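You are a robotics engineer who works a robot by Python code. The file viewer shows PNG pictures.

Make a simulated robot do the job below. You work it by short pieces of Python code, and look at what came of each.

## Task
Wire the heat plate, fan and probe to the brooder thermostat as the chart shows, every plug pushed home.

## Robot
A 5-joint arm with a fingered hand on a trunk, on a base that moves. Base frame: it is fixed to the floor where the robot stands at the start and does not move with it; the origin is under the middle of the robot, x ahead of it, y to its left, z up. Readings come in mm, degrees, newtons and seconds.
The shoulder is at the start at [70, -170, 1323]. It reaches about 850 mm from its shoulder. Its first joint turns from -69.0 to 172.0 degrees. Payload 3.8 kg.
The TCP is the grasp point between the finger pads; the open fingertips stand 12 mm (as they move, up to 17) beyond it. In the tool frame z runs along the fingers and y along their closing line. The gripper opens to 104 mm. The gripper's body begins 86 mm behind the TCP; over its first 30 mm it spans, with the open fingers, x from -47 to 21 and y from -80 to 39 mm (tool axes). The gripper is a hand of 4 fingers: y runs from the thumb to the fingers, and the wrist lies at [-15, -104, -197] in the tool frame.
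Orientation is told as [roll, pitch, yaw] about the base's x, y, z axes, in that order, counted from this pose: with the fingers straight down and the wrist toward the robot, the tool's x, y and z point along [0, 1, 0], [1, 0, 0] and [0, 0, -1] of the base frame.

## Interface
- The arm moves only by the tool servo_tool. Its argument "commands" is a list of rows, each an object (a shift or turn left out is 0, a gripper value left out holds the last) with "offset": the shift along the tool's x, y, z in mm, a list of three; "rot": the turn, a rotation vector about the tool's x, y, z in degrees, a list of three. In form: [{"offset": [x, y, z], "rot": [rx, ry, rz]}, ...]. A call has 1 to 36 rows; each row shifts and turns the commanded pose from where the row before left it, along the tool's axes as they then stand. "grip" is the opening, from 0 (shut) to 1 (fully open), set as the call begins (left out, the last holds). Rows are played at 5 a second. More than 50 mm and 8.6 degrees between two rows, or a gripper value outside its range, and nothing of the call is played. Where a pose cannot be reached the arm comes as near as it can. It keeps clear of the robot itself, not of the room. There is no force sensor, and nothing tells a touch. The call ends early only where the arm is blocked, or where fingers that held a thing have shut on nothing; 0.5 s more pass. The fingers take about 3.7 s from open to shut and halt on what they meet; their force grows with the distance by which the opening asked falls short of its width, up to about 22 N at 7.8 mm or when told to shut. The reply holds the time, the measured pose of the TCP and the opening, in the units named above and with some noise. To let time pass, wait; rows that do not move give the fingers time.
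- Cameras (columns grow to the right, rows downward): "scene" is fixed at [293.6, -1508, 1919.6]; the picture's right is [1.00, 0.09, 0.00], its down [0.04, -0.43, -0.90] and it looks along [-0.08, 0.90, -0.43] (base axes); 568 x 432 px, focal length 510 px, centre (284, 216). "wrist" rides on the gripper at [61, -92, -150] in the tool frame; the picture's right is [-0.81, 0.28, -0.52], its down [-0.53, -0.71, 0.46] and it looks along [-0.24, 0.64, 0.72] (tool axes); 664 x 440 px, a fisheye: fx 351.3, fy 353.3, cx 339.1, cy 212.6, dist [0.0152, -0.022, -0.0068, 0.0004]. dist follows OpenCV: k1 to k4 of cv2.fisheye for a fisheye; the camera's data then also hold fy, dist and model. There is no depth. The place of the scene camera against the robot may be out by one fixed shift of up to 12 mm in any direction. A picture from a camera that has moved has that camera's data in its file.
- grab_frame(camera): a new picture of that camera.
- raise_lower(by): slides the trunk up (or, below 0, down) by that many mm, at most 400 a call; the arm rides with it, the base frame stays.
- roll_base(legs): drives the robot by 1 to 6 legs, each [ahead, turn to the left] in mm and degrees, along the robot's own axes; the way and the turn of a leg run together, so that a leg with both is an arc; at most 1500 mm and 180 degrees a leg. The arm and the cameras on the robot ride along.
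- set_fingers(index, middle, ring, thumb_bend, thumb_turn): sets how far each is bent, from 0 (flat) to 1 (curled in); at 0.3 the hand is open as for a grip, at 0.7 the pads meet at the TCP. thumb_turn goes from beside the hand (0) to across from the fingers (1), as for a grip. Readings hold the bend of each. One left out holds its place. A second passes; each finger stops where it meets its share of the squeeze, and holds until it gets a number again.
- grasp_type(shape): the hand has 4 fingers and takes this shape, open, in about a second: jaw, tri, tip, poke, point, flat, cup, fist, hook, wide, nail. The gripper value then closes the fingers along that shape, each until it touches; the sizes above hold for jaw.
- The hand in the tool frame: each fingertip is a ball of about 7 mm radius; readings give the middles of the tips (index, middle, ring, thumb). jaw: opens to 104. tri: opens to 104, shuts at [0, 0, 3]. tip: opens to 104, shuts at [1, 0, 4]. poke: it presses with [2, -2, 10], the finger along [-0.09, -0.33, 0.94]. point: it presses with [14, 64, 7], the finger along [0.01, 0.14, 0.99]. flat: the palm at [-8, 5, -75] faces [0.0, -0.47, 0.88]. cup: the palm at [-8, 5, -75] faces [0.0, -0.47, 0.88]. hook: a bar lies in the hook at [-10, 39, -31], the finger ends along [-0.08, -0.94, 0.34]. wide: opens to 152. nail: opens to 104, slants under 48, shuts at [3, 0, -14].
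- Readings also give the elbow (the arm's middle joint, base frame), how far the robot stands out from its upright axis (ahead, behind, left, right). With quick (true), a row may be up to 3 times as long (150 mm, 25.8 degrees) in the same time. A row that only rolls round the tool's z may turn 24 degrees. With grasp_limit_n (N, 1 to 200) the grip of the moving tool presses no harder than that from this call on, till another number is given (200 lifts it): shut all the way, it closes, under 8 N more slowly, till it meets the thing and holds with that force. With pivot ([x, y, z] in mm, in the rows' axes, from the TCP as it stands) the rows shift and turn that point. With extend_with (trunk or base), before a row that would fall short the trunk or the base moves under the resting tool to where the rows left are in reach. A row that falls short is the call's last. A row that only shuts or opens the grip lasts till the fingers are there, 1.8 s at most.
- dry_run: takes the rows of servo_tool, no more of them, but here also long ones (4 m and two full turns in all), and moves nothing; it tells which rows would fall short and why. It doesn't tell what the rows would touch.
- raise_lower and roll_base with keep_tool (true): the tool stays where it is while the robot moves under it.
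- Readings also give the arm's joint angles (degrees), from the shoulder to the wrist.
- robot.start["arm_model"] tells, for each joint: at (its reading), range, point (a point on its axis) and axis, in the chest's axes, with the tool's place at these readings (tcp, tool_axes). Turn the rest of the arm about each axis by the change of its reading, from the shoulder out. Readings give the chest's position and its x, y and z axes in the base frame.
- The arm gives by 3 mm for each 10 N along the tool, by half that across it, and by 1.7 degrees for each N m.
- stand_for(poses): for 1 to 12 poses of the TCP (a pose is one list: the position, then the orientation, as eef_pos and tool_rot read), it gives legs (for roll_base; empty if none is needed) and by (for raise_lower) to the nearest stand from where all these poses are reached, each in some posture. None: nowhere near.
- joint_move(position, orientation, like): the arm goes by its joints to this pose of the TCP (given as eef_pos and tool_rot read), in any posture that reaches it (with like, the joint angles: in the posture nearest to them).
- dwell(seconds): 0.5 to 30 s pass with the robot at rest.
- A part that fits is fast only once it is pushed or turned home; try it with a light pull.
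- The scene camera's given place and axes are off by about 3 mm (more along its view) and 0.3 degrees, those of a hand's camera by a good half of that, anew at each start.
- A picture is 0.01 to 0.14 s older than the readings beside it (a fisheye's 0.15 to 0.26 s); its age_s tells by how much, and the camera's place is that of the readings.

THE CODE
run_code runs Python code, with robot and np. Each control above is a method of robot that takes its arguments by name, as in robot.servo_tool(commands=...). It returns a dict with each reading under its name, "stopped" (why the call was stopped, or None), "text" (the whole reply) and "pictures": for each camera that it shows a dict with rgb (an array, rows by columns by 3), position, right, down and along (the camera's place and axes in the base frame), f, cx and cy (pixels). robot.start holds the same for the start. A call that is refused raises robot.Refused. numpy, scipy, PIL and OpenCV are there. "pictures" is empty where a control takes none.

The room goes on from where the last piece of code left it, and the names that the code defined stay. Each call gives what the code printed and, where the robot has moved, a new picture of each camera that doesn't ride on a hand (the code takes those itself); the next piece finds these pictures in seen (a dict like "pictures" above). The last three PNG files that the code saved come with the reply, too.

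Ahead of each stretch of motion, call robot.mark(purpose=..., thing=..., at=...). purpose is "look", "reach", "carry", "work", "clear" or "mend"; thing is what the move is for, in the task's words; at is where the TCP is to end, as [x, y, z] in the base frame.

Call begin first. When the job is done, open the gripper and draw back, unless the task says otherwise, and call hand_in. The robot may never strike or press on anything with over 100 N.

Request:
begin()

```text
The code runs in /workdir/runs/start0.
t: 0.0
eef_pos: [431.9, -249.8, 1002.7]
tool_rot: [0.0, 0.0, 0.0]
gripper_width: 103.7
shape: jaw
bend: [0.3, 0.3, 0.3, 0.3, 0.97]
fingertips: [[6.0, 57.9, 3.5], [-10.2, 59.2, 4.4], [-28.0, 59.3, -0.7], [0.1, -59.1, 1.8]]
joint angles: [-53.0, 144.1, 0.0, 134.4, 0.0, -44.4, 144.1]
elbow: [306.1, -368.8, 1464.9]
trunk travel left (down, up): [-775.0, 165.0]
robot x, y, heading: [1.3, 0.6, -0.2]
stands out: [508.0, 272.0, 309.0, 444.0]
chest position: [0.2, -0.6, 1322.8]
chest axes: [[1.0, 0.0, -0.0001], [0.0, 1.0, 0.0002], [0.0001, -0.0002, 1.0]]
at 0 s; pictures: scene
```

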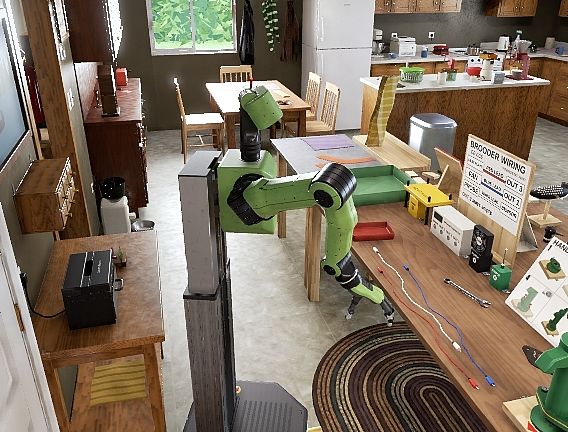

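```python
from PIL import Image
import cv2, json
print({k:v for k,v in robot.start.items() if k not in ('pictures',)})
s=robot.grab_frame(camera='scene'); w=robot.grab_frame(camera='wrist')
S0=s['pictures']['scene']; W0=w['pictures']['wrist']
print({k:v for k,v in S0.items() if k!='rgb'}); print({k:v for k,v in W0.items() if k!='rgb'})
im=Image.fromarray(S0['rgb']); im.crop((340,120,568,432)).resize((228*4,312*4),Image.LANCZOS).save('s0.png')
Image.fromarray(W0['rgb']).resize((1328,880),Image.LANCZOS).save('w0.png')
```

```text
{'stopped': None, 'text': 't: 0.0\neef_pos: [431.9, -249.8, 1002.7]\ntool_rot: [0.0, 0.0, 0.0]\ngripper_width: 103.7\nshape: jaw\nbend: [0.3, 0.3, 0.3, 0.3, 0.97]\nfingertips: [[6.0, 57.9, 3.5], [-10.2, 59.2, 4.4], [-28.0, 59.3, -0.7], [0.1, -59.1, 1.8]]\njoint angles: [-53.0, 144.1, 0.0, 134.4, 0.0, -44.4, 144.1]\nelbow: [306.1, -368.8, 1464.9]\ntrunk travel left (down, up): [-775.0, 165.0]\nrobot x, y, heading: [1.3, 0.6, -0.2]\nstands out: [508.0, 272.0, 309.0, 444.0]\nchest position: [0.2, -0.6, 1322.8]\nchest axes: [[1.0, 0.0, -0.0001], [0.0, 1.0, 0.0002], [0.0001, -0.0002, 1.0]]', 't': 0.0, 'eef_pos': [431.9, -249.8, 1002.7], 'tool_rot': [0.0, 0.0, 0.0], 'gripper_width': 103.7, 'shape': 'jaw', 'bend': [0.3, 0.3, 0.3, 0.3, 0.97], 'fingertips': [[6.0, 57.9, 3.5], [-10.2, 59.2, 4.4], [-28.0, 59.3, -0.7], [0.1, -59.1, 1.8]], 'joint angles': [-53.0, 144.1, 0.0, 134.4, 0.0, -44.4, 144.1], 'elbow': [306.1, -368.8, 1464.9], 'trunk travel left (down, up)': [-775.0, 165.0], 'robot x, y, heading': [1.3, 0.6, -0.2], 'stands out': [508.0, 272.0, 309.0, 444.0], 'chest position': [0.2, -0.6, 1322.8], 'chest axes': [[1.0, 0.0, -0.0001], [0.0, 1.0, 0.0002], [0.0001, -0.0002, 1.0]], 'arm_model': {'at': [-52.99, 144.07, 0.0, 134.43, 0.0, -44.42, 144.07], 'range':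 [[-66.0, 170.0], [-23.0, 147.0], [0.0, 0.0], [2.0, 144.0], [0.0, 0.0], [-115.0, 115.0], [-172.0, 172.0]], 'point': [[69.9, -100.1, 0.1], [69.9, -169.3, 0.1], [135.8, -229.1, 49.8], [307.3, -368.5, 142.0], [331.4, -343.7, 53.0], [327.0, -264.5, -122.7], [360.1, -264.5, -166.6]], 'axis': [[0.0, -1.0, 0.0002], [-0.602, 0.0002, 0.7985], [0.0, 0.0, 0.0], [0.4685, 0.8098, 0.353], [0.0, 0.0, 0.0], [0.4685, 0.8098, 0.353], [0.6018, 0.0, -0.7987]], 'slides': [False, False, False, False, False, False, False], 'tcp': [431.5, -249.5, -319.9], 'tool_axes': [[-0.0001, 1.0, -0.0001], [1.0, 0.0001, 0.0], [0.0, -0.0001, -1.0]]}}
{'position': array([  293.6, -1508. ,  1919.6]), 'right': array([0.9963, 0.0865, 0.    ]), 'down': array([ 0.0371, -0.4273, -0.9033]), 'along': array([-0.0781,  0.8999, -0.4289]), 'f': 509.8, 'cx': 284.0, 'cy': 216.0, 'age_s': 0.034}
{'position': array([ 338.8, -188.4, 1152.1]), 'right': array([ 0.2742, -0.8113,  0.5163]), 'down': array([-0.714 , -0.5314, -0.4558]), 'along': array([ 0.6442, -0.2436, -0.7249]), 'f': 351.3, 'cx': 339.1, 'cy': 212.6, 'fy': 353.3, 'dist': array([ 0.0152, -0.022 , -0.0068,  0.0004]), 'model': 'fisheye', 'age_s': 0.236}
at 0 s; pictures: s0.png, w0.png
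```

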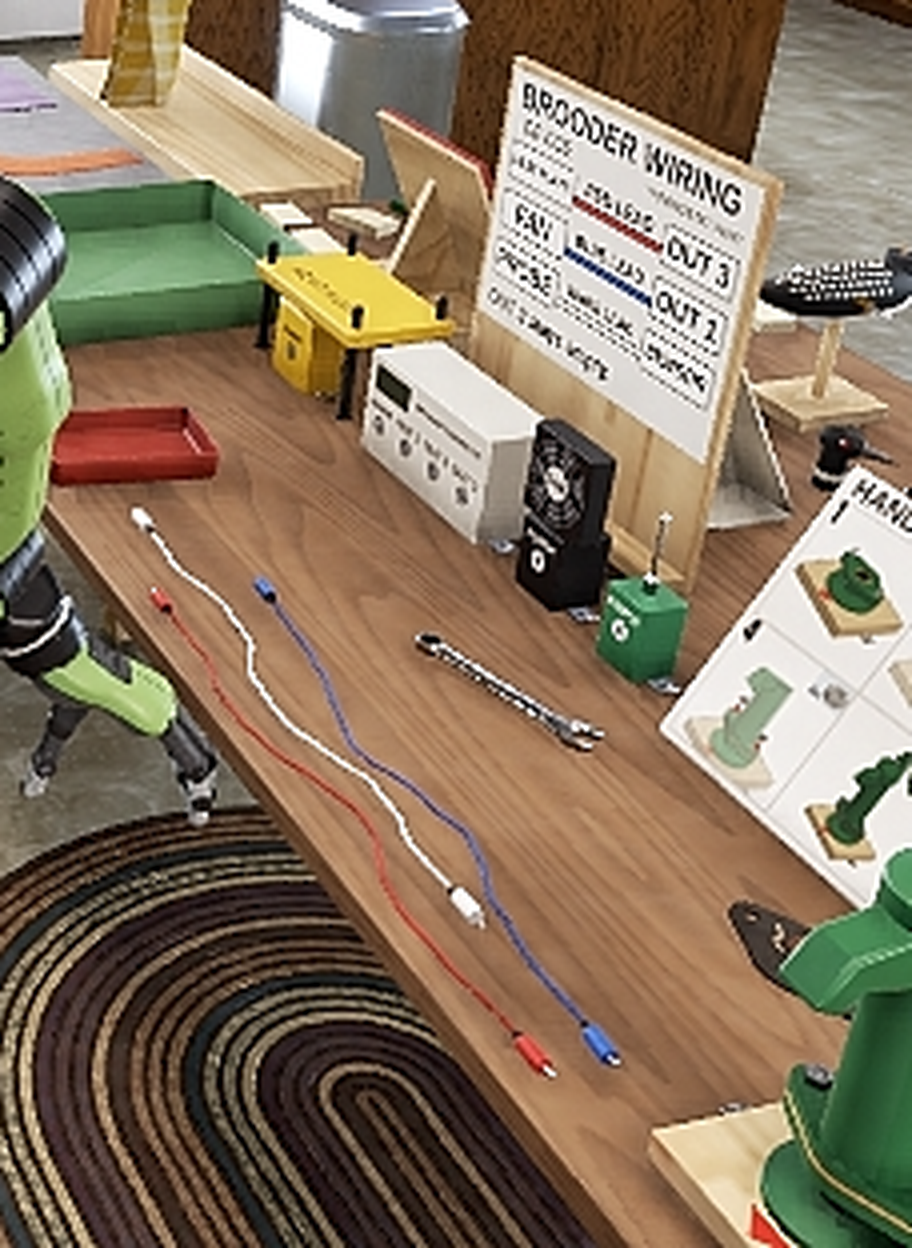

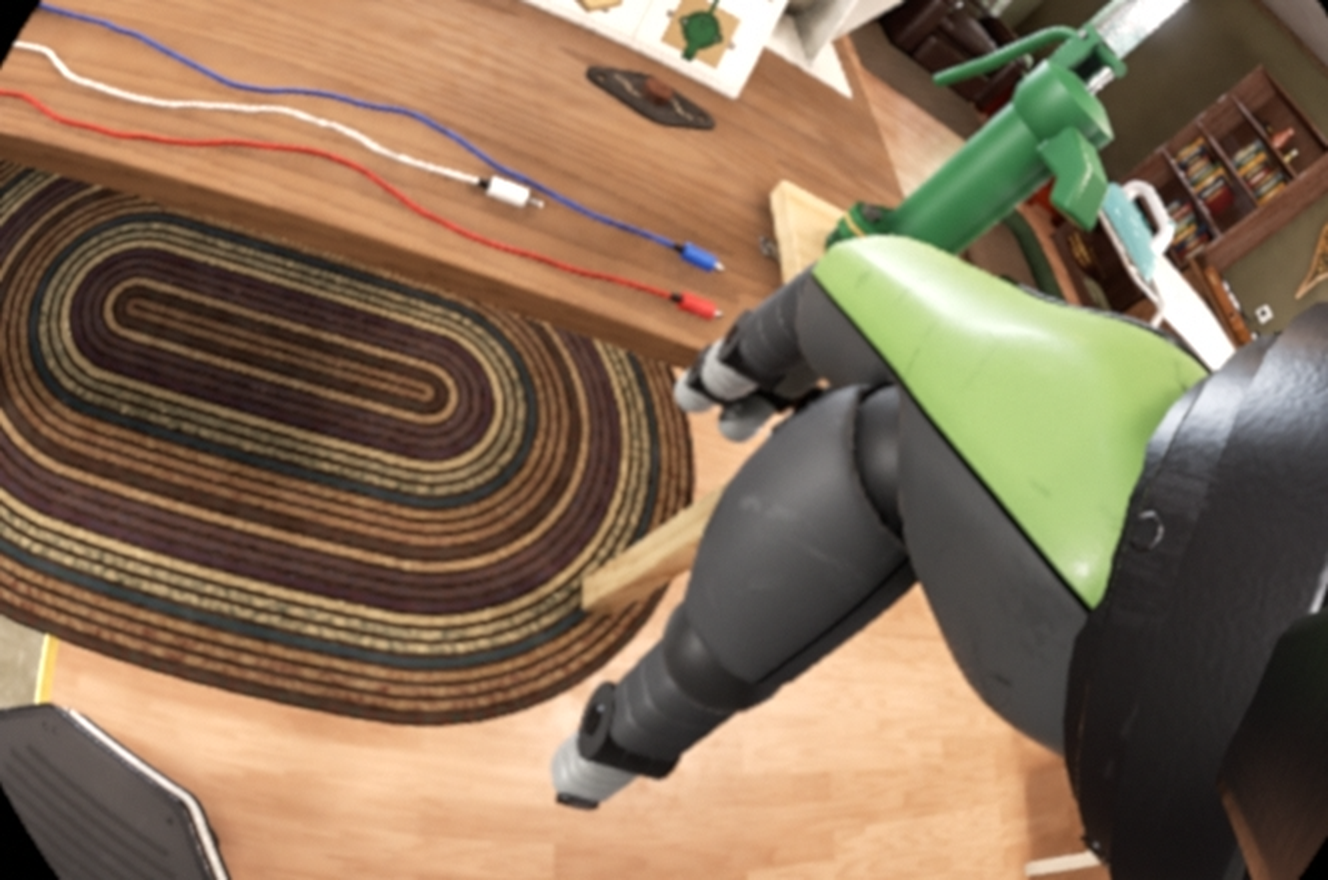

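```python
from scipy.spatial.transform import Rotation as Rot
from scipy.optimize import least_squares
np.set_printoptions(precision=2,suppress=True,linewidth=160)
def camR(P): 
    M=np.array([P['right'],P['down'],P['along']]).T
    u,_,vt=np.linalg.svd(M); return u@vt
def ray(P,u,v):
    if P.get('model')=='fisheye':
        K=np.array([[P['f'],0,P['cx']],[0,P['fy'],P['cy']],[0,0,1.]])
        x=(u-P['cx'])/P['f']; y=(v-P['cy'])/P['fy']; td=np.hypot(x,y); t=td; k=P['dist']
        for _ in range(20): t=td/(1+k[0]*t**2+k[1]*t**4+k[2]*t**6+k[3]*t**8)
        d=np.array([x/td*np.sin(t),y/td*np.sin(t),np.cos(t)])
    else:
        d=np.array([(u-P['cx'])/P['f'],(v-P['cy'])/P['f'],1.])
    d=camR(P)@d; return np.array(P['position'],float), d/np.linalg.norm(d)
def proj(P,X):
    X=np.atleast_2d(np.array(X,float)); c=(X-P['position'])@camR(P)
    if P.get('model')=='fisheye':
        r=np.hypot(c[:,0],c[:,1]); t=np.arctan2(r,c[:,2]); k=P['dist']
        td=t*(1+k[0]*t**2+k[1]*t**4+k[2]*t**6+k[3]*t**8)
        o=np.c_[P['cx']+P['f']*td*c[:,0]/r,P['cy']+P['fy']*td*c[:,1]/r]
    else: o=np.c_[P['cx']+P['f']*c[:,0]/c[:,2],P['cy']+P['f']*c[:,1]/c[:,2]]
    return o if len(o)>1 else o[0]
def tri(obs):
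    A=np.zeros((3,3)); b=np.zeros(3); rs=[ray(*o) for o in obs]
    for o,d in rs:
        M=np.eye(3)-np.outer(d,d); A+=M; b+=M@o
    X=np.linalg.solve(A,b); return X,[round(float(np.linalg.norm(np.cross(X-o,d))),1) for o,d in rs]
def onz(P,u,v,z):
    o,d=ray(P,u,v); return o+d*(z-o[2])/d[2]
def avg(cam,n=6):
    Ps=[robot.grab_frame(camera=cam)['pictures'][cam] for _ in range(n)]
    P=dict(Ps[-1]); P['rgb']=np.mean([p['rgb'].astype(float) for p in Ps],0).round().astype(np.uint8)
    for k in('position','right','down','along'): P[k]=np.mean([p[k] for p in Ps],0)
    return P
def crop(P,box,sc,name,pts=None,step=10):
    x0,y0,x1,y1=box
    a=np.array(Image.fromarray(P['rgb']).crop(box).resize(((x1-x0)*sc,(y1-y0)*sc),Image.BICUBIC)).copy()
    for x in range((x0//step+1)*step,x1,step):
        X=int((x-x0+.5)*sc); cv2.line(a,(X,0),(X,8),(255,255,0),1); cv2.putText(a,str(x),(X-12,20),0,.4,(255,255,0),1)
    for y in range((y0//step+1)*step,y1,step):
        Y=int((y-y0+.5)*sc); cv2.line(a,(0,Y),(8,Y),(255,255,0),1); cv2.putText(a,str(y),(10,Y+4),0,.4,(255,255,0),1)
    if pts is not None:
        for p in np.atleast_2d(pts): cv2.drawMarker(a,(int((p[0]-x0+.5)*sc),int((p[1]-y0+.5)*sc)),(0,255,255),cv2.MARKER_CROSS,9,1)
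    Image.fromarray(a).save(name)
S0=avg('scene',10); W0=avg('wrist',6)
crop(S0,(450,125,540,245),10,'a.png'); crop(S0,(400,175,520,300),9,'b.png'); crop(W0,(220,70,380,180),8,'c.png')
```

```text
at 0 s; pictures: a.png, b.png, c.png
```

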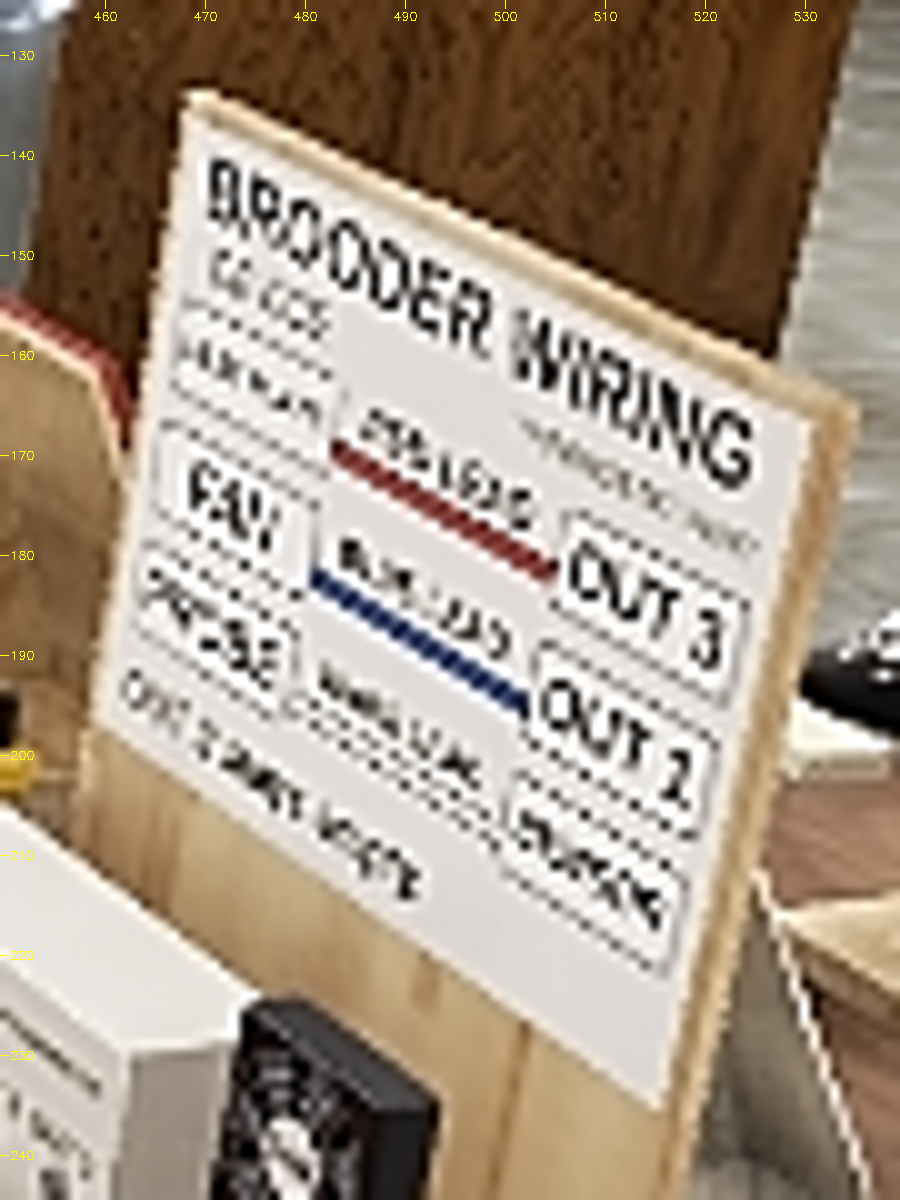

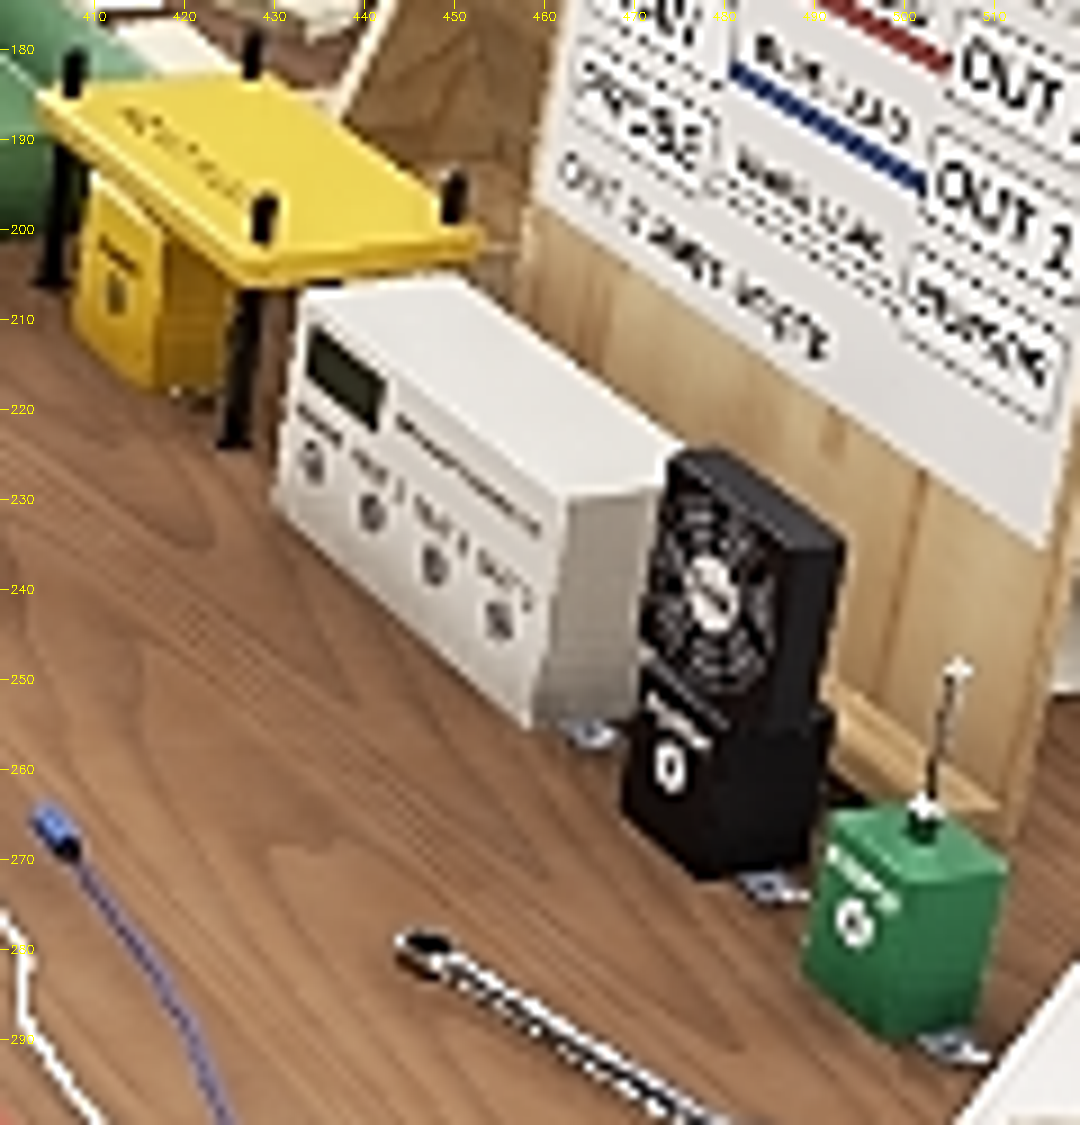

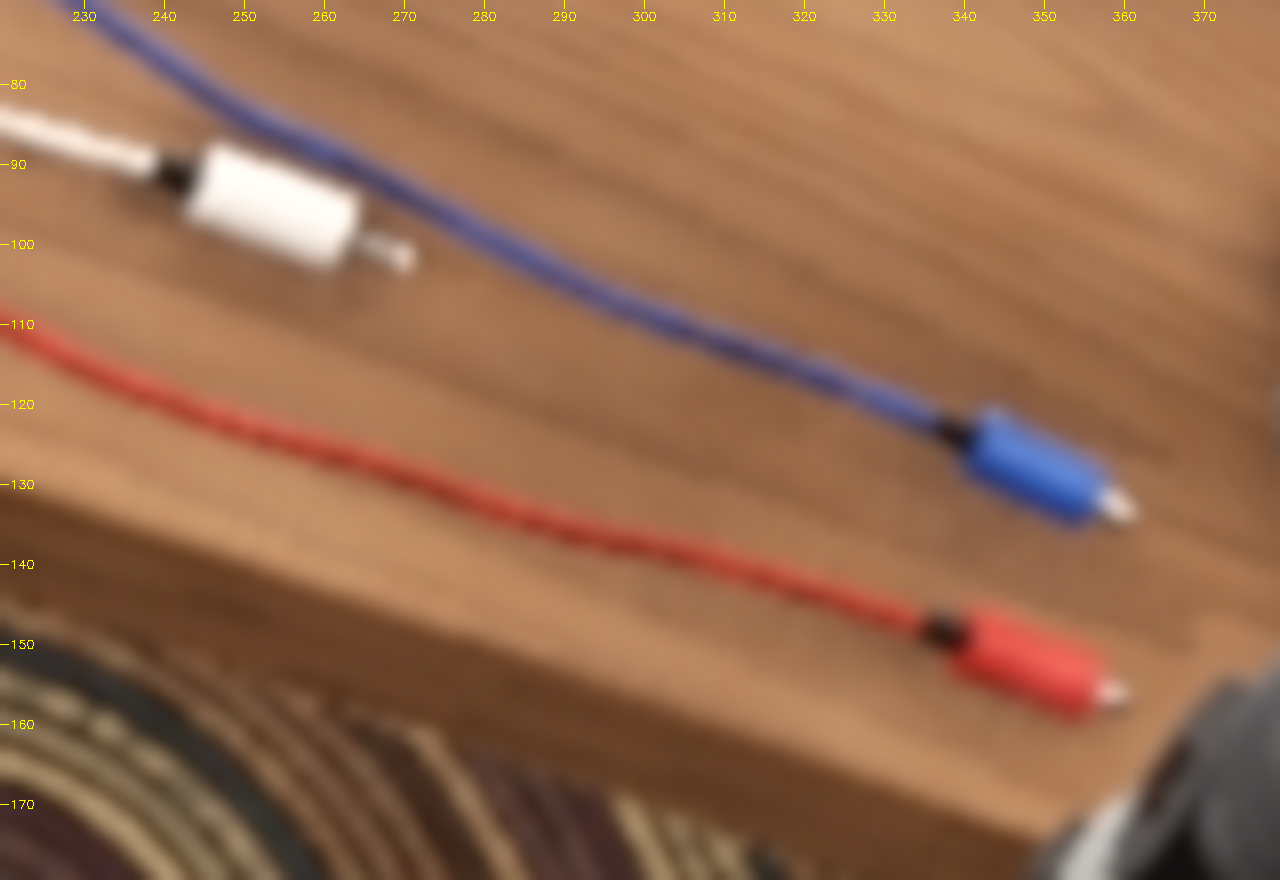

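```python
crop(S0,(440,330,510,400),14,'a.png'); crop(S0,(360,235,430,305),14,'b.png')
```

```text
at 0 s; pictures: a.png, b.png
```

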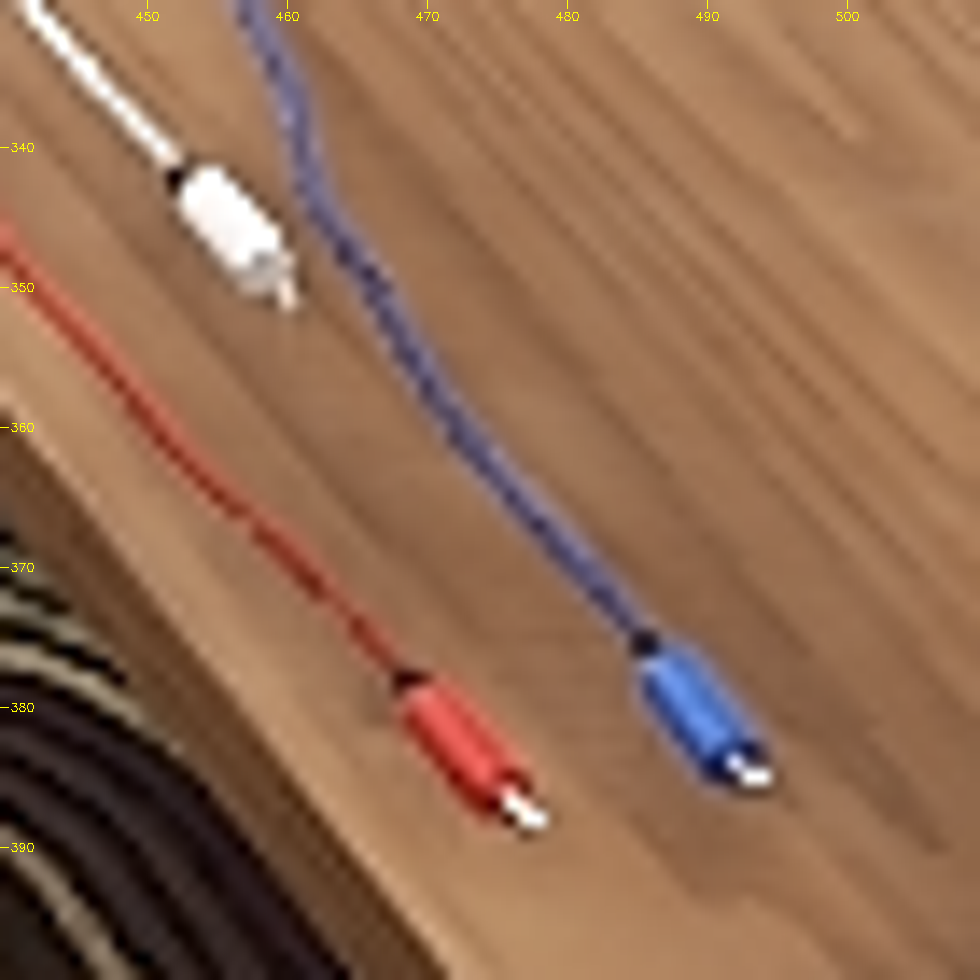

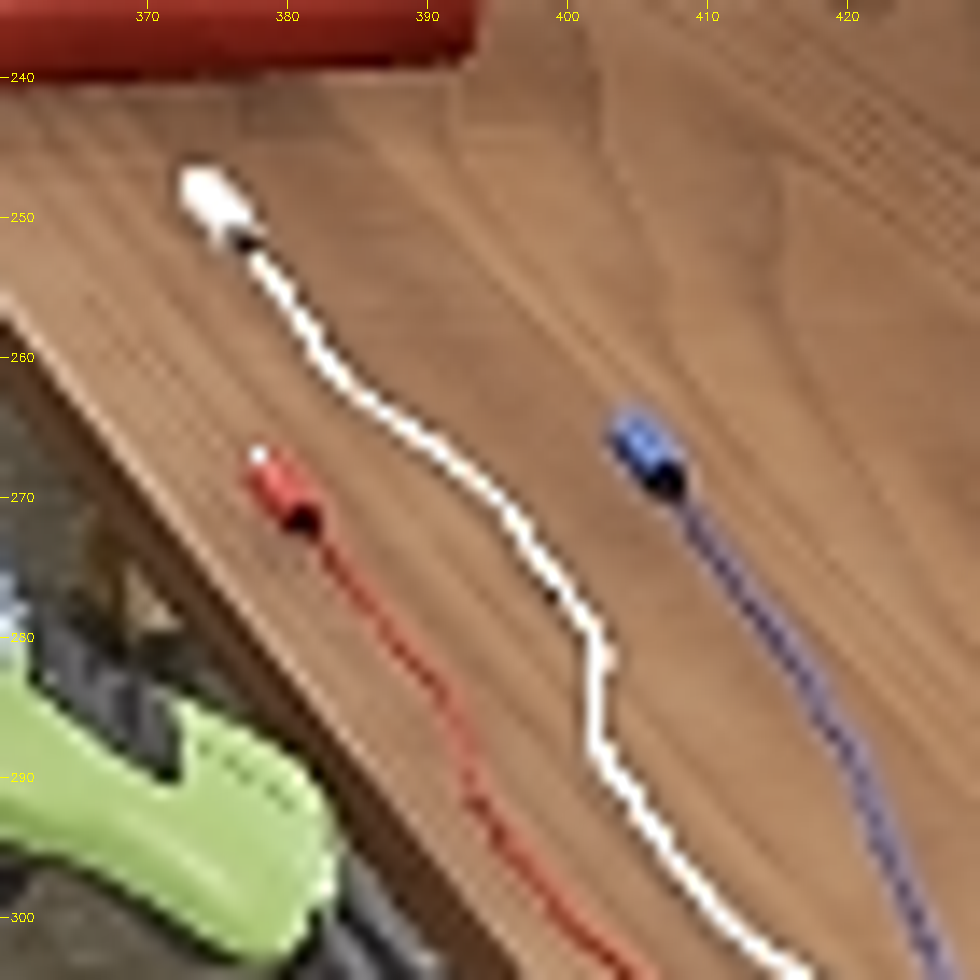

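```python
pairs={'w_boot':((452.2,342.3),(241.3,91.3)),'w_tip':((460.3,351),(270.8,101.8)),'w_c':((455.8,346),(253.5,95.3)),
'b_boot':((485.5,375.5),(338.8,123.5)),'b_tip':((494,385),(361,133.5)),'b_c':((489.3,380.5),(349,128)),
'r_boot':((468.7,378.2),(337.3,148.5)),'r_tip':((478,388.2),(360.3,156.3)),'r_c':((472.6,383),(348,152.3))}
for k,(a,b) in pairs.items(): print(k,*tri([(S0,*a),(W0,*b)]))
```

```text
w_boot [740.85 -95.37 801.78] [2.9, 2.9]
w_tip [ 757.08 -140.54  803.37] [2.3, 2.3]
w_c [ 748.86 -113.5   801.59] [2.8, 2.8]
b_boot [ 809.02 -249.86  803.85] [2.5, 2.5]
b_tip [ 822.31 -291.34  805.12] [1.6, 1.6]
b_c [ 815.73 -269.15  802.94] [3.1, 3.1]
r_boot [ 754.85 -265.85  803.09] [2.2, 2.2]
r_tip [ 772.72 -305.7   802.59] [2.2, 2.2]
r_c [ 762.46 -284.35  802.41] [2.7, 2.7]
at 0 s; pictures: none, as the robot has not moved
```

```python
def topmap(P,z,xr,yr,name,res=1.0,pts=None,step=100):
    xs=np.arange(xr[1],xr[0],-res); ys=np.arange(yr[1],yr[0],-res)
    X,Y=np.meshgrid(xs,ys,indexing='ij'); uv=proj(P,np.c_[X.ravel(),Y.ravel(),np.full(X.size,z)]).astype(np.float32)
    a=cv2.remap(P['rgb'],uv[:,0].reshape(X.shape),uv[:,1].reshape(X.shape),cv2.INTER_CUBIC)
    for x in range(int(np.ceil(xr[0]/step)*step),int(xr[1]),step):
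        r=int((xr[1]-x)/res); cv2.putText(a,str(x),(2,r+4),0,.45,(255,255,0),1)
        for y in range(int(np.ceil(yr[0]/step)*step),int(yr[1]),step):
            c=int((yr[1]-y)/res); cv2.drawMarker(a,(c,r),(255,255,0),cv2.MARKER_CROSS,6,1); cv2.putText(a,str(y),(c-12,12),0,.45,(255,255,0),1)
    if pts is not None:
        for p in pts: cv2.drawMarker(a,(int((yr[1]-p[1])/res),int((xr[1]-p[0])/res)),(0,255,255),cv2.MARKER_TILTED_CROSS,8,1)
    Image.fromarray(a).save(name)
topmap(S0,796,(350,1400),(-600,1000),'a.png',1.25)
for k,uv in dict(wL=(375,249),rL=(379.4,269.3),bL=(405.5,266)).items(): print(k,onz(S0,*uv,802))
for k,uv in dict(e1=(360,256.5),e2=(397,304),e3=(440,359.5),e4=(471.5,399),thL=(429.7,231),thR=(458.3,255.5),fanL=(468.7,264.5),fanR=(477.3,272.3),prL=(488.7,283),prR=(498,290.8),hpL=(407.7,210),hpR=(416.7,218)).items(): print(k,onz(S0,*uv,795))
```

```text
wL [527.75 527.55 802.  ]
rL [533.17 352.91 802.  ]
bL [645.5  389.48 802.  ]
e1 [458.34 466.1  795.  ]
e2 [580.32 117.52 795.  ]
e3 [ 684.02 -181.04  795.  ]
e4 [ 743.94 -345.8   795.  ]
thL [806.39 743.89 795.  ]
thR [891.77 512.59 795.  ]
fanL [919.07 437.38 795.  ]
fanR [939.67 375.72 795.  ]
prL [964.65 296.06 795.  ]
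prR [985.67 241.72 795.  ]
hpL [732.31 981.51 795.  ]
hpR [765.18 886.44 795.  ]
at 0 s; pictures: a.png
```

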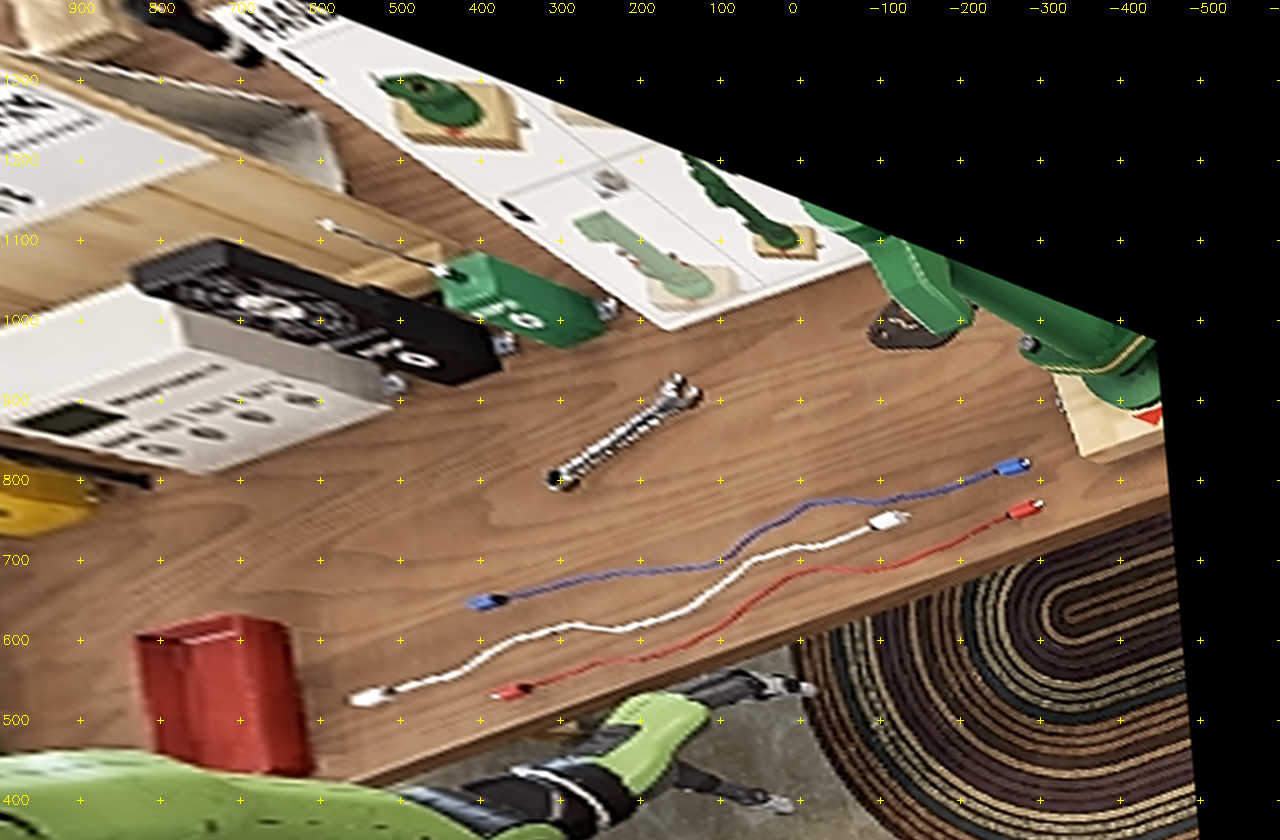

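```python
AM=robot.start['arm_model']; JI=[0,1,3,5,6]
q0=np.array(AM['at'])[JI]; JP=np.array(AM['point'])[JI]; JA=np.array(AM['axis'])[JI]; JA/=np.linalg.norm(JA,axis=1)[:,None]
QR=np.array(AM['range'])[JI]; R00=np.array([[0,1,0],[1,0,0],[0,0,-1.]]).T
def rotm(ax,deg):
    a=np.radians(deg); x,y,z=ax; K=np.array([[0,-z,y],[z,0,-x],[-y,x,0]]); return np.eye(3)+np.sin(a)*K+(1-np.cos(a))*K@K
Rz=lambda d:rotm((0,0,1),d); Ry=lambda d:rotm((0,1,0),d); Rx=lambda d:rotm((1,0,0),d)
def fkc(q,pts=False):
    R=np.eye(3); t=np.zeros(3); P=[]
    for i in range(5):
        P.append(R@JP[i]+t); Ri=rotm(JA[i],q[i]-q0[i]); t=R@(JP[i]-Ri@JP[i])+t; R=R@Ri
    o=(R@np.array(AM['tcp'])+t,R@R00)
    return o+(P,) if pts else o
def fk(q,B,pts=False):  # B = x,y,heading,chest z
    o=fkc(q,pts); Rb=Rz(B[2]); tb=np.array([B[0],B[1],B[3]])
    r=(Rb@o[0]+tb,Rb@o[1])
    return r+([Rb@p+tb for p in o[2]],) if pts else r
def R_of(rpy): return Rot.from_euler('xyz',rpy,degrees=True).as_matrix()@R00
def rpy_of(R): return Rot.from_matrix(R@R00.T).as_euler('xyz',degrees=True)
def rv(R): return Rot.from_matrix(R).as_rotvec(degrees=True)
TH=19.4; RT=Rz(TH)
T2B=lambda p:RT@np.array(p,float); B2T=lambda p:RT.T@np.array(p,float)
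for q in ([0,0,0,0,0],[0,0,90,0,0],[0,90,0,0,0],[90,0,0,0,0]):
    p,R,P=fkc(np.array(q,float),True); print(q,p,rpy_of(R),np.array(P).round().tolist())
def onu(P,u,v,U):
    o,d=ray(P,u,v); o=B2T(o); d=B2T(d); return o+d*(U-o[0])/d[0]
for k,uv in dict(thL=(429.7,231),thR=(458.3,255.5),fanL=(468.7,264.5),fanR=(477.3,272.3),prL=(488.7,283),prR=(498,290.8),hpL=(407.7,210),hpR=(416.7,218),leg=(425.5,223.6),legL=(405,206),wr1=(447,280),wr2=(486,304),trayFR=(393,239),pump=(503,406)).items(): print(k,B2T(onz(S0,*uv,795)))
for k,uv in dict(hp=(412.3,207.3),sens=(434.3,226),o1=(440.8,231.5),o2=(447.7,237.3),o3=(455,243.4),fan=(474,259.6),probe=(494.4,277.2),thTR=(462.4,229.7),thTL=(432.8,207.5),fanT=(488,236),plateR=(427,204),plateL=(403.6,185),prT=(500,272.5)).items(): print(k,onu(S0,*uv,1010))
```

```text
[0, 0, 0, 0, 0] [  34.8  -154.55 -843.38] [-0.02 36.98 -0.03] [[70.0, -100.0, 0.0], [70.0, -169.0, 0.0], [100.0, -169.0, -339.0], [70.0, -169.0, -623.0], [70.0, -170.0, -678.0]]
[0, 0, 90, 0, 0] [ 603.51 -154.44 -404.23] [ -0.01 -53.02   0.  ] [[70.0, -100.0, 0.0], [70.0, -169.0, 0.0], [100.0, -169.0, -339.0], [383.0, -169.0, -369.0], [438.0, -169.0, -369.0]]
[0, 90, 0, 0, 0] [   34.72 -1012.78   -14.65] [-90.    -0.02 -36.99] [[70.0, -100.0, 0.0], [70.0, -169.0, 0.0], [100.0, -509.0, 0.0], [70.0, -792.0, 0.0], [70.0, -847.0, 0.0]]
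[90, 0, 0, 0, 0] [ 913.39 -154.38  -34.99] [  0.   -53.02  -0.01] [[70.0, -100.0, 0.0], [70.0, -169.0, 0.0], [409.0, -169.0, 30.0], [693.0, -169.0, 0.0], [748.0, -169.0, 0.0]]
thL [1007.7   433.81  795.  ]
thR [1011.4   187.28  795.  ]
fanL [1012.17  107.27  795.  ]
fanR [1011.12   42.27  795.  ]
prL [1008.22  -41.17  795.  ]
prR [1010.    -99.41  795.  ]
hpL [1016.75  682.54  795.  ]
hpR [1016.18  581.95  795.  ]
leg [1027.87  512.26  795.  ]
legL [1026.41  733.02  795.  ]
wr1 [857.34  20.69 795.  ]
wr2 [ 911.49 -165.61  795.  ]
trayFR [799.58 402.21 795.  ]
pump [ 659.44 -619.62  795.  ]
hp [1010.    627.13  835.77]
sens [1010.    404.22  836.07]
o1 [1010.    344.6   836.27]
o2 [1010.    284.11  836.64]
o3 [1010.    223.03  837.18]
fan [1010.     76.18  837.13]
probe [1010.    -64.27  836.26]
thTR [1010.    187.04  923.21]
thTL [1010.    438.59  917.63]
fanT [1010.     18.55  978.03]
plateR [1010.    492.98  912.32]
plateL [1010.    742.85  914.03]
prT [1010.    -89.24  872.93]
at 0 s; pictures: none, as the robot has not moved
```

```python
# tool orientation in table frame for a plug pointing at azimuth az (deg from u), lean th, roll ph about plug axis
def Rplug(az,th,ph,el=0):
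    Rb=np.array([[1,0,0],[0,-1,0],[0,0,-1.]]).T
    return Rz(az)@Ry(-el)@Rx(ph)@Ry(-th)@Rb
WR=R00.T@(JP[3]-np.array(AM['tcp'])); A7=R00.T@JA[4]; print(WR,A7)
SH=np.array([69.9,-169.3,0.1])
def ik_wrist(W):
    # analytic J1,J2,J4 for wrist W (chest frame)
    d=W-SH; L1=np.hypot(30,339.3); L2=np.hypot(30,283.3); a1=np.arctan2(30,339.3); a2=np.arctan2(30,283.3)
    c=(d@d-L1*L1-L2*L2)/(2*L1*L2); out=[]
    if abs(c)>1: return out
    q4=np.arccos(c)+a1+a2
    x=30+L2*np.sin(q4-a2); l=339.3+L2*np.cos(q4-a2)
    s=-d[1]/l
    if abs(s)>1: return out
    for q2 in (np.arcsin(s),np.pi-np.arcsin(s)):
        z=-l*np.cos(q2); q1=np.arctan2(d[2],d[0])-np.arctan2(z,x); q1=(q1+np.pi*0.75)%(2*np.pi)-np.pi*0.75
        out.append(np.degrees([q1,q2,q4]))
    return out
RZERO=fkc(np.zeros(5))[1]
def ik_all(p,R):
    out=[]
    for b,(q1,q2,q4) in enumerate(ik_wrist(p+R@WR)):
        M=(Ry(-q1)@Rx(-q2)@Ry(-q4)).T@R@RZERO.T
        a=M@np.array([0,0,-1.]); err=np.degrees(np.arcsin(a[1])); q6=np.degrees(np.arctan2(a[0],-a[2]))
        N=Ry(-q6).T@M; q7=-np.degrees(np.arctan2(N[1,0]-N[0,1],N[0,0]+N[1,1]))
        out.append((b,np.array([q1,q2,q4,q6,q7]),err))
    return out
print(ik_all(np.array(AM['tcp']),R00))
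def margin(q): return float(np.min(np.minimum(q-QR[:,0],QR[:,1]-q)))
def sols(p,R,B,hs=np.arange(1050,1489,15.)):
    Rb=Rz(B[2]); Rc=Rb.T@R; prev={}; out=[]
    for h in hs:
        cur={}
        for b,q,e in ik_all(Rb.T@(p-np.array([B[0],B[1],h])),Rc):
            cur[b]=(h,q,e)
            if b in prev and prev[b][2]*e<=0:
                h0,qq,e0=prev[b]; f=e0/(e0-e); qs=qq+f*(q-qq)
                if margin(qs)>2 and np.abs(q-qq).max()<40: out.append((h0+f*(h-h0),qs,(e-e0)/(h-h0)*10))
        prev=cur
    return out
import time; t=time.time()
for name,p,R in (('insert',np.array([985,0,837.]),Rplug(0,12,0)),('graspL',np.array([680,0,808.]),Rplug(90,12,-4)),('graspR',np.array([680,0,808.]),Rplug(-100,12,-4))):
  for hd in (-20,0,30,60,90):
    print(name,'heading',hd,' cols: base v -600..600')
    for u in (550,450,350,250,150):
        row=''
        for v in range(-600,601,100):
            s=sols(p,R,(u,v,hd),np.arange(1050,1489,30.)); row+=(','.join('%d%s'%(x[0],'U' if x[1][1]>90 else 'd') for x in s) or '.').rjust(8)
        print(u,row)
print(time.time()-t)
```

```text
.   1150d   1280d
350        .       .       .       .       .       .       .       .       .       .       .       .       .
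250        .       .       .       .       .       .       .       .       .       .       .       .       .
150        .       .       .       .       .       .       .       .       .       .       .       .       .
insert heading 30  cols: base v -600..600
550        .       .       .       .       .       .       .       .       .   1386d       .       .       .
450        .       .       .       .       .       .       .       .       .   1393d       .       .       .
350        .       .       .       .       .       .       .       .       .   1344d       .       .       .
250        .       .       .       .       .       .       .       .       .       .   1252d       .       .
150        .       .       .       .       .       .       .       .       .       .       .       .       .
insert heading 60  cols: base v -600..600
550        .       .       .       .       .       .       .   1455d       .       .       .       .       .
450        .       .       .       .       .       .   1421d       .       .       .       .       .       .
350        .       .       .       .       .       .   1428d       .       .       .       .       .       .
250        .       .       .       .       .       .   1341d       .       .       .       .       .       .
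150        .       .       .       .       .       .       .   1179d       .       .       .       .       .
insert heading 90  cols: base v -600..600
550        .       .   1372d       .       .       .       .       .       .       .       .       .       .
450        .       .   1322d       .       .       .       .       .       .       .       .       .       .
350        .       .       .       .       .       .       .       .       .       .       .       .       .
250        .       .       .       .       .       .       .       .       .       .       .       .       .
150        .       .       .       .       .       .       .       .       .       .       .       .       .
graspL heading -20  cols: base v -600..600
550        .       .       .       .       .       .       .       .       .       .       .       .       .
450        .       .       .       .       .       .       .       .       .       .       .       .       .
350        .       .       .       .       .       .       .       .       .       .   1092U   1102U       .
250        .       .       .       .       .       .       .       .       .       .       .       .       .
150        .       .       .       .       .       .       .       .       .       .       .       .       .
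graspL heading 0  cols: base v -600..600
550        .       .       .       .       .       .       .       .       .   1379d   1395d   1375d   1318d
450        .       .       .       .       .       .       .       .       .   1318d   1347d   1338d       .
350        .       .       .       .       .       .       .       .       .       .       .       .       .
250        .       .       .       .       .       .       .       .       .   1139U       .       .       .
150        .       .       .       .       .       .       .       .       .       .   1083U   1067U       .
graspL heading 30  cols: base v -600..600
550        .       .       .       .       .       .       .       .       .       .       .       .   1240U
450        .       .       .       .       .       .       .       .       .       .       .       .       .
350        .       .       .       .       .       .       .       .       .       .       .       .       .
250        .       .       .       .       .       .       .       .       .   1449d   1423d   1366d       .
150        .       .       .       .       .       .   1325d       .   1264d   1329d   1333d   1286d       .
graspL heading 60  cols: base v -600..600
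550        .       .       .       .       .       .       .       .       .       .       .       .       .
450        .       .       .       .       .       .       .       .       .       .       .       .       .
350        .       .       .       .       .       .       .       .       .       .       .       .       .
250        .       .       .       .       .       .       .       .       .       .       .       .       .
150        .       .       .       .   1181d   1251d       .       .       .       .       .   1166U       .
graspL heading 90  cols: base v -600..600
550        .       .       .       .       .       .       .       .       .       .       .       .       .
450        .       .       .       .       .       .       .       .       .       .       .       .       .
350        .       .       .       .       .       .       .       .       .       .       .       .       .
250        .       .   1167d   1230d       .       .       .       .       .       .       .       .       .
150        .   1181d   1294d   1326d       .       .       .       .       .       .       .       .       .
graspR heading -20  cols: base v -600..600
550        .       .       .       .       .       .       .       .       .       .       .   1389d   1374d
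450        .       .       .       .       .       .       .       .       .       .       .       .       .
350        .       .       .       .       .       .       .       .       .       .       .       .       .
250        .       .       .       .       .       .       .       .       .       .       .       .       .
150        .       .       .       .       .       .       .       .       .       .       .       .       .
graspR heading 0  cols: base v -600..600
550        .       .       .       .       .       .       .       .       .       .       .       .       .
450        .       .       .       .       .       .       .       .       .       .       .       .       .
350        .       .       .       .       .       .       .       .       .       .       .       .       .
250        .       .       .       .       .       .       .       .       .       .       .       .       .
150        .       .       .       .       .       .       .       .       .       .       .       .       .
graspR heading 30  cols: base v -600..600
550        .       .       .       .       .   1466d       .       .       .       .       .       .       .
450        .       .       .       .       .       .       .       .       .       .       .       .       .
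350        .       .       .       .       .       .       .       .       .       .       .       .       .
250        .       .       .       .       .       .       .       .       .       .       .       .       .
150        .       .       .       .       .       .       .       .       .       .       .       .       .
graspR heading 60  cols: base v -600..600
550        .       .       .       .       .       .       .       .       .       .       .       .       .
450        .       .       .       .       .       .       .       .       .       .       .       .       .
350        .       .       .       .       .       .       .       .       .       .       .       .       .
250        .       .       .       .       .       .       .       .       .       .       .       .       .
150        .       .       .       .       .       .       .       .       .       .       .       .       .
graspR heading 90  cols: base v -600..600
550        .       .       .       .       .       .       .       .       .       .       .       .       .
450        .       .       .   1162U       .       .       .       .       .       .       .       .       .
350        .       .   1098U       .       .       .       .       .       .       .       .       .       .
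250        .       .   1100U       .       .       .       .       .       .       .       .       .       .
150        .       .       .       .       .       .       .       .       .       .       .       .       .
1.0043134689331055
at 0 s; pictures: none, as the robot has not moved
```

```python
def manifold(R,hd,n1=90,n4=30):
    # all (base offset u,v, chest height above tcp, q) for tool orientation R (table frame) and heading hd
    Rb=Rz(hd); Rc=Rb.T@R; a=Rc@A7; out=[]
    for q1 in np.linspace(-64,168,n1):
        b=Ry(-q1).T@a   # need (Rx(-q2).T b)_y=0
        t=np.degrees(np.arctan2(b[1],b[2]))
        for q2 in (t-180,t,t+180):
            if not(-15<q2<145): continue
            for q4 in np.linspace(25,141,n4):
                M=(Ry(-q1)@Rx(-q2)@Ry(-q4)).T@Rc@RZERO.T; c=M@np.array([0,0,-1.])
                q6=np.degrees(np.arctan2(c[0],-c[2])); N=Ry(-q6).T@M; q7=-np.degrees(np.arctan2(N[1,0]-N[0,1],N[0,0]+N[1,1]))
                q=np.array([q1,q2,q4,q6,q7])
                if margin(q)<2 or abs(c[1])>.01: continue
                p,Rr,P=fkc(q,True); d=-Rb@p
                if 250<d[2]<670 and P[2][2]+d[2]>150: out.append(np.r_[d,q])
    return np.array(out).reshape(-1,8)
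def plotman(items,hds,name):
    W=240; img=np.full((len(items)*W,len(hds)*W,3),255,np.uint8)
    for i,(nm,R,u0) in enumerate(items):
        for j,hd in enumerate(hds):
            a=img[i*W:(i+1)*W,j*W:(j+1)*W]; f=lambda u,v:(int(W/2-v/7.5),int(W*0.8-u/7.5))
            for g in range(-800,1300,200): cv2.line(a,f(g,900),f(g,-900),(230,230,230),1); cv2.line(a,f(-400,g),f(1300,g),(230,230,230),1)
            cv2.line(a,f(587,900),f(587,-900),(120,80,0),1); cv2.circle(a,f(u0,0),3,(0,0,0),-1)
            for m in manifold(R,hd): cv2.circle(a,f(u0+m[0],m[1]),1,(255,0,0) if m[4]>90 else (0,0,255),-1)
            cv2.putText(a,'%s hd%d'%(nm,hd),(3,12),0,.4,(0,0,0),1); cv2.rectangle(a,(0,0),(W-1,W-1),(0,0,0),1)
    Image.fromarray(img).save(name)
plotman([('ins',Rplug(0,12,0),990),('ins r+25',Rplug(0,12,25),990),('gL',Rplug(90,12,0),680),('gR-100',Rplug(-100,12,0),680),('gR-120',Rplug(-120,12,0),680)],(-20,0,20,45,70,95),'a.png')
plotman([('ins-x',Rplug(180,-35,0),990),('gR-x',Rplug(75,-35,0),680),('ins lean30',Rplug(0,30,0),990),('gL lean30',Rplug(90,30,0),680),('gR lean30',Rplug(-105,30,0),680)],(-20,0,20,45,70,95),'b.png')
print(Rplug(0,12,25)@WR,Rplug(0,12,0)@WR,Rplug(180,-35,0)@WR)
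```

```text
[-55.67  14.51 216.16] [-55.67 104.5  189.77] [-100.82 -104.5   170.14]
at 0 s; pictures: a.png, b.png
```

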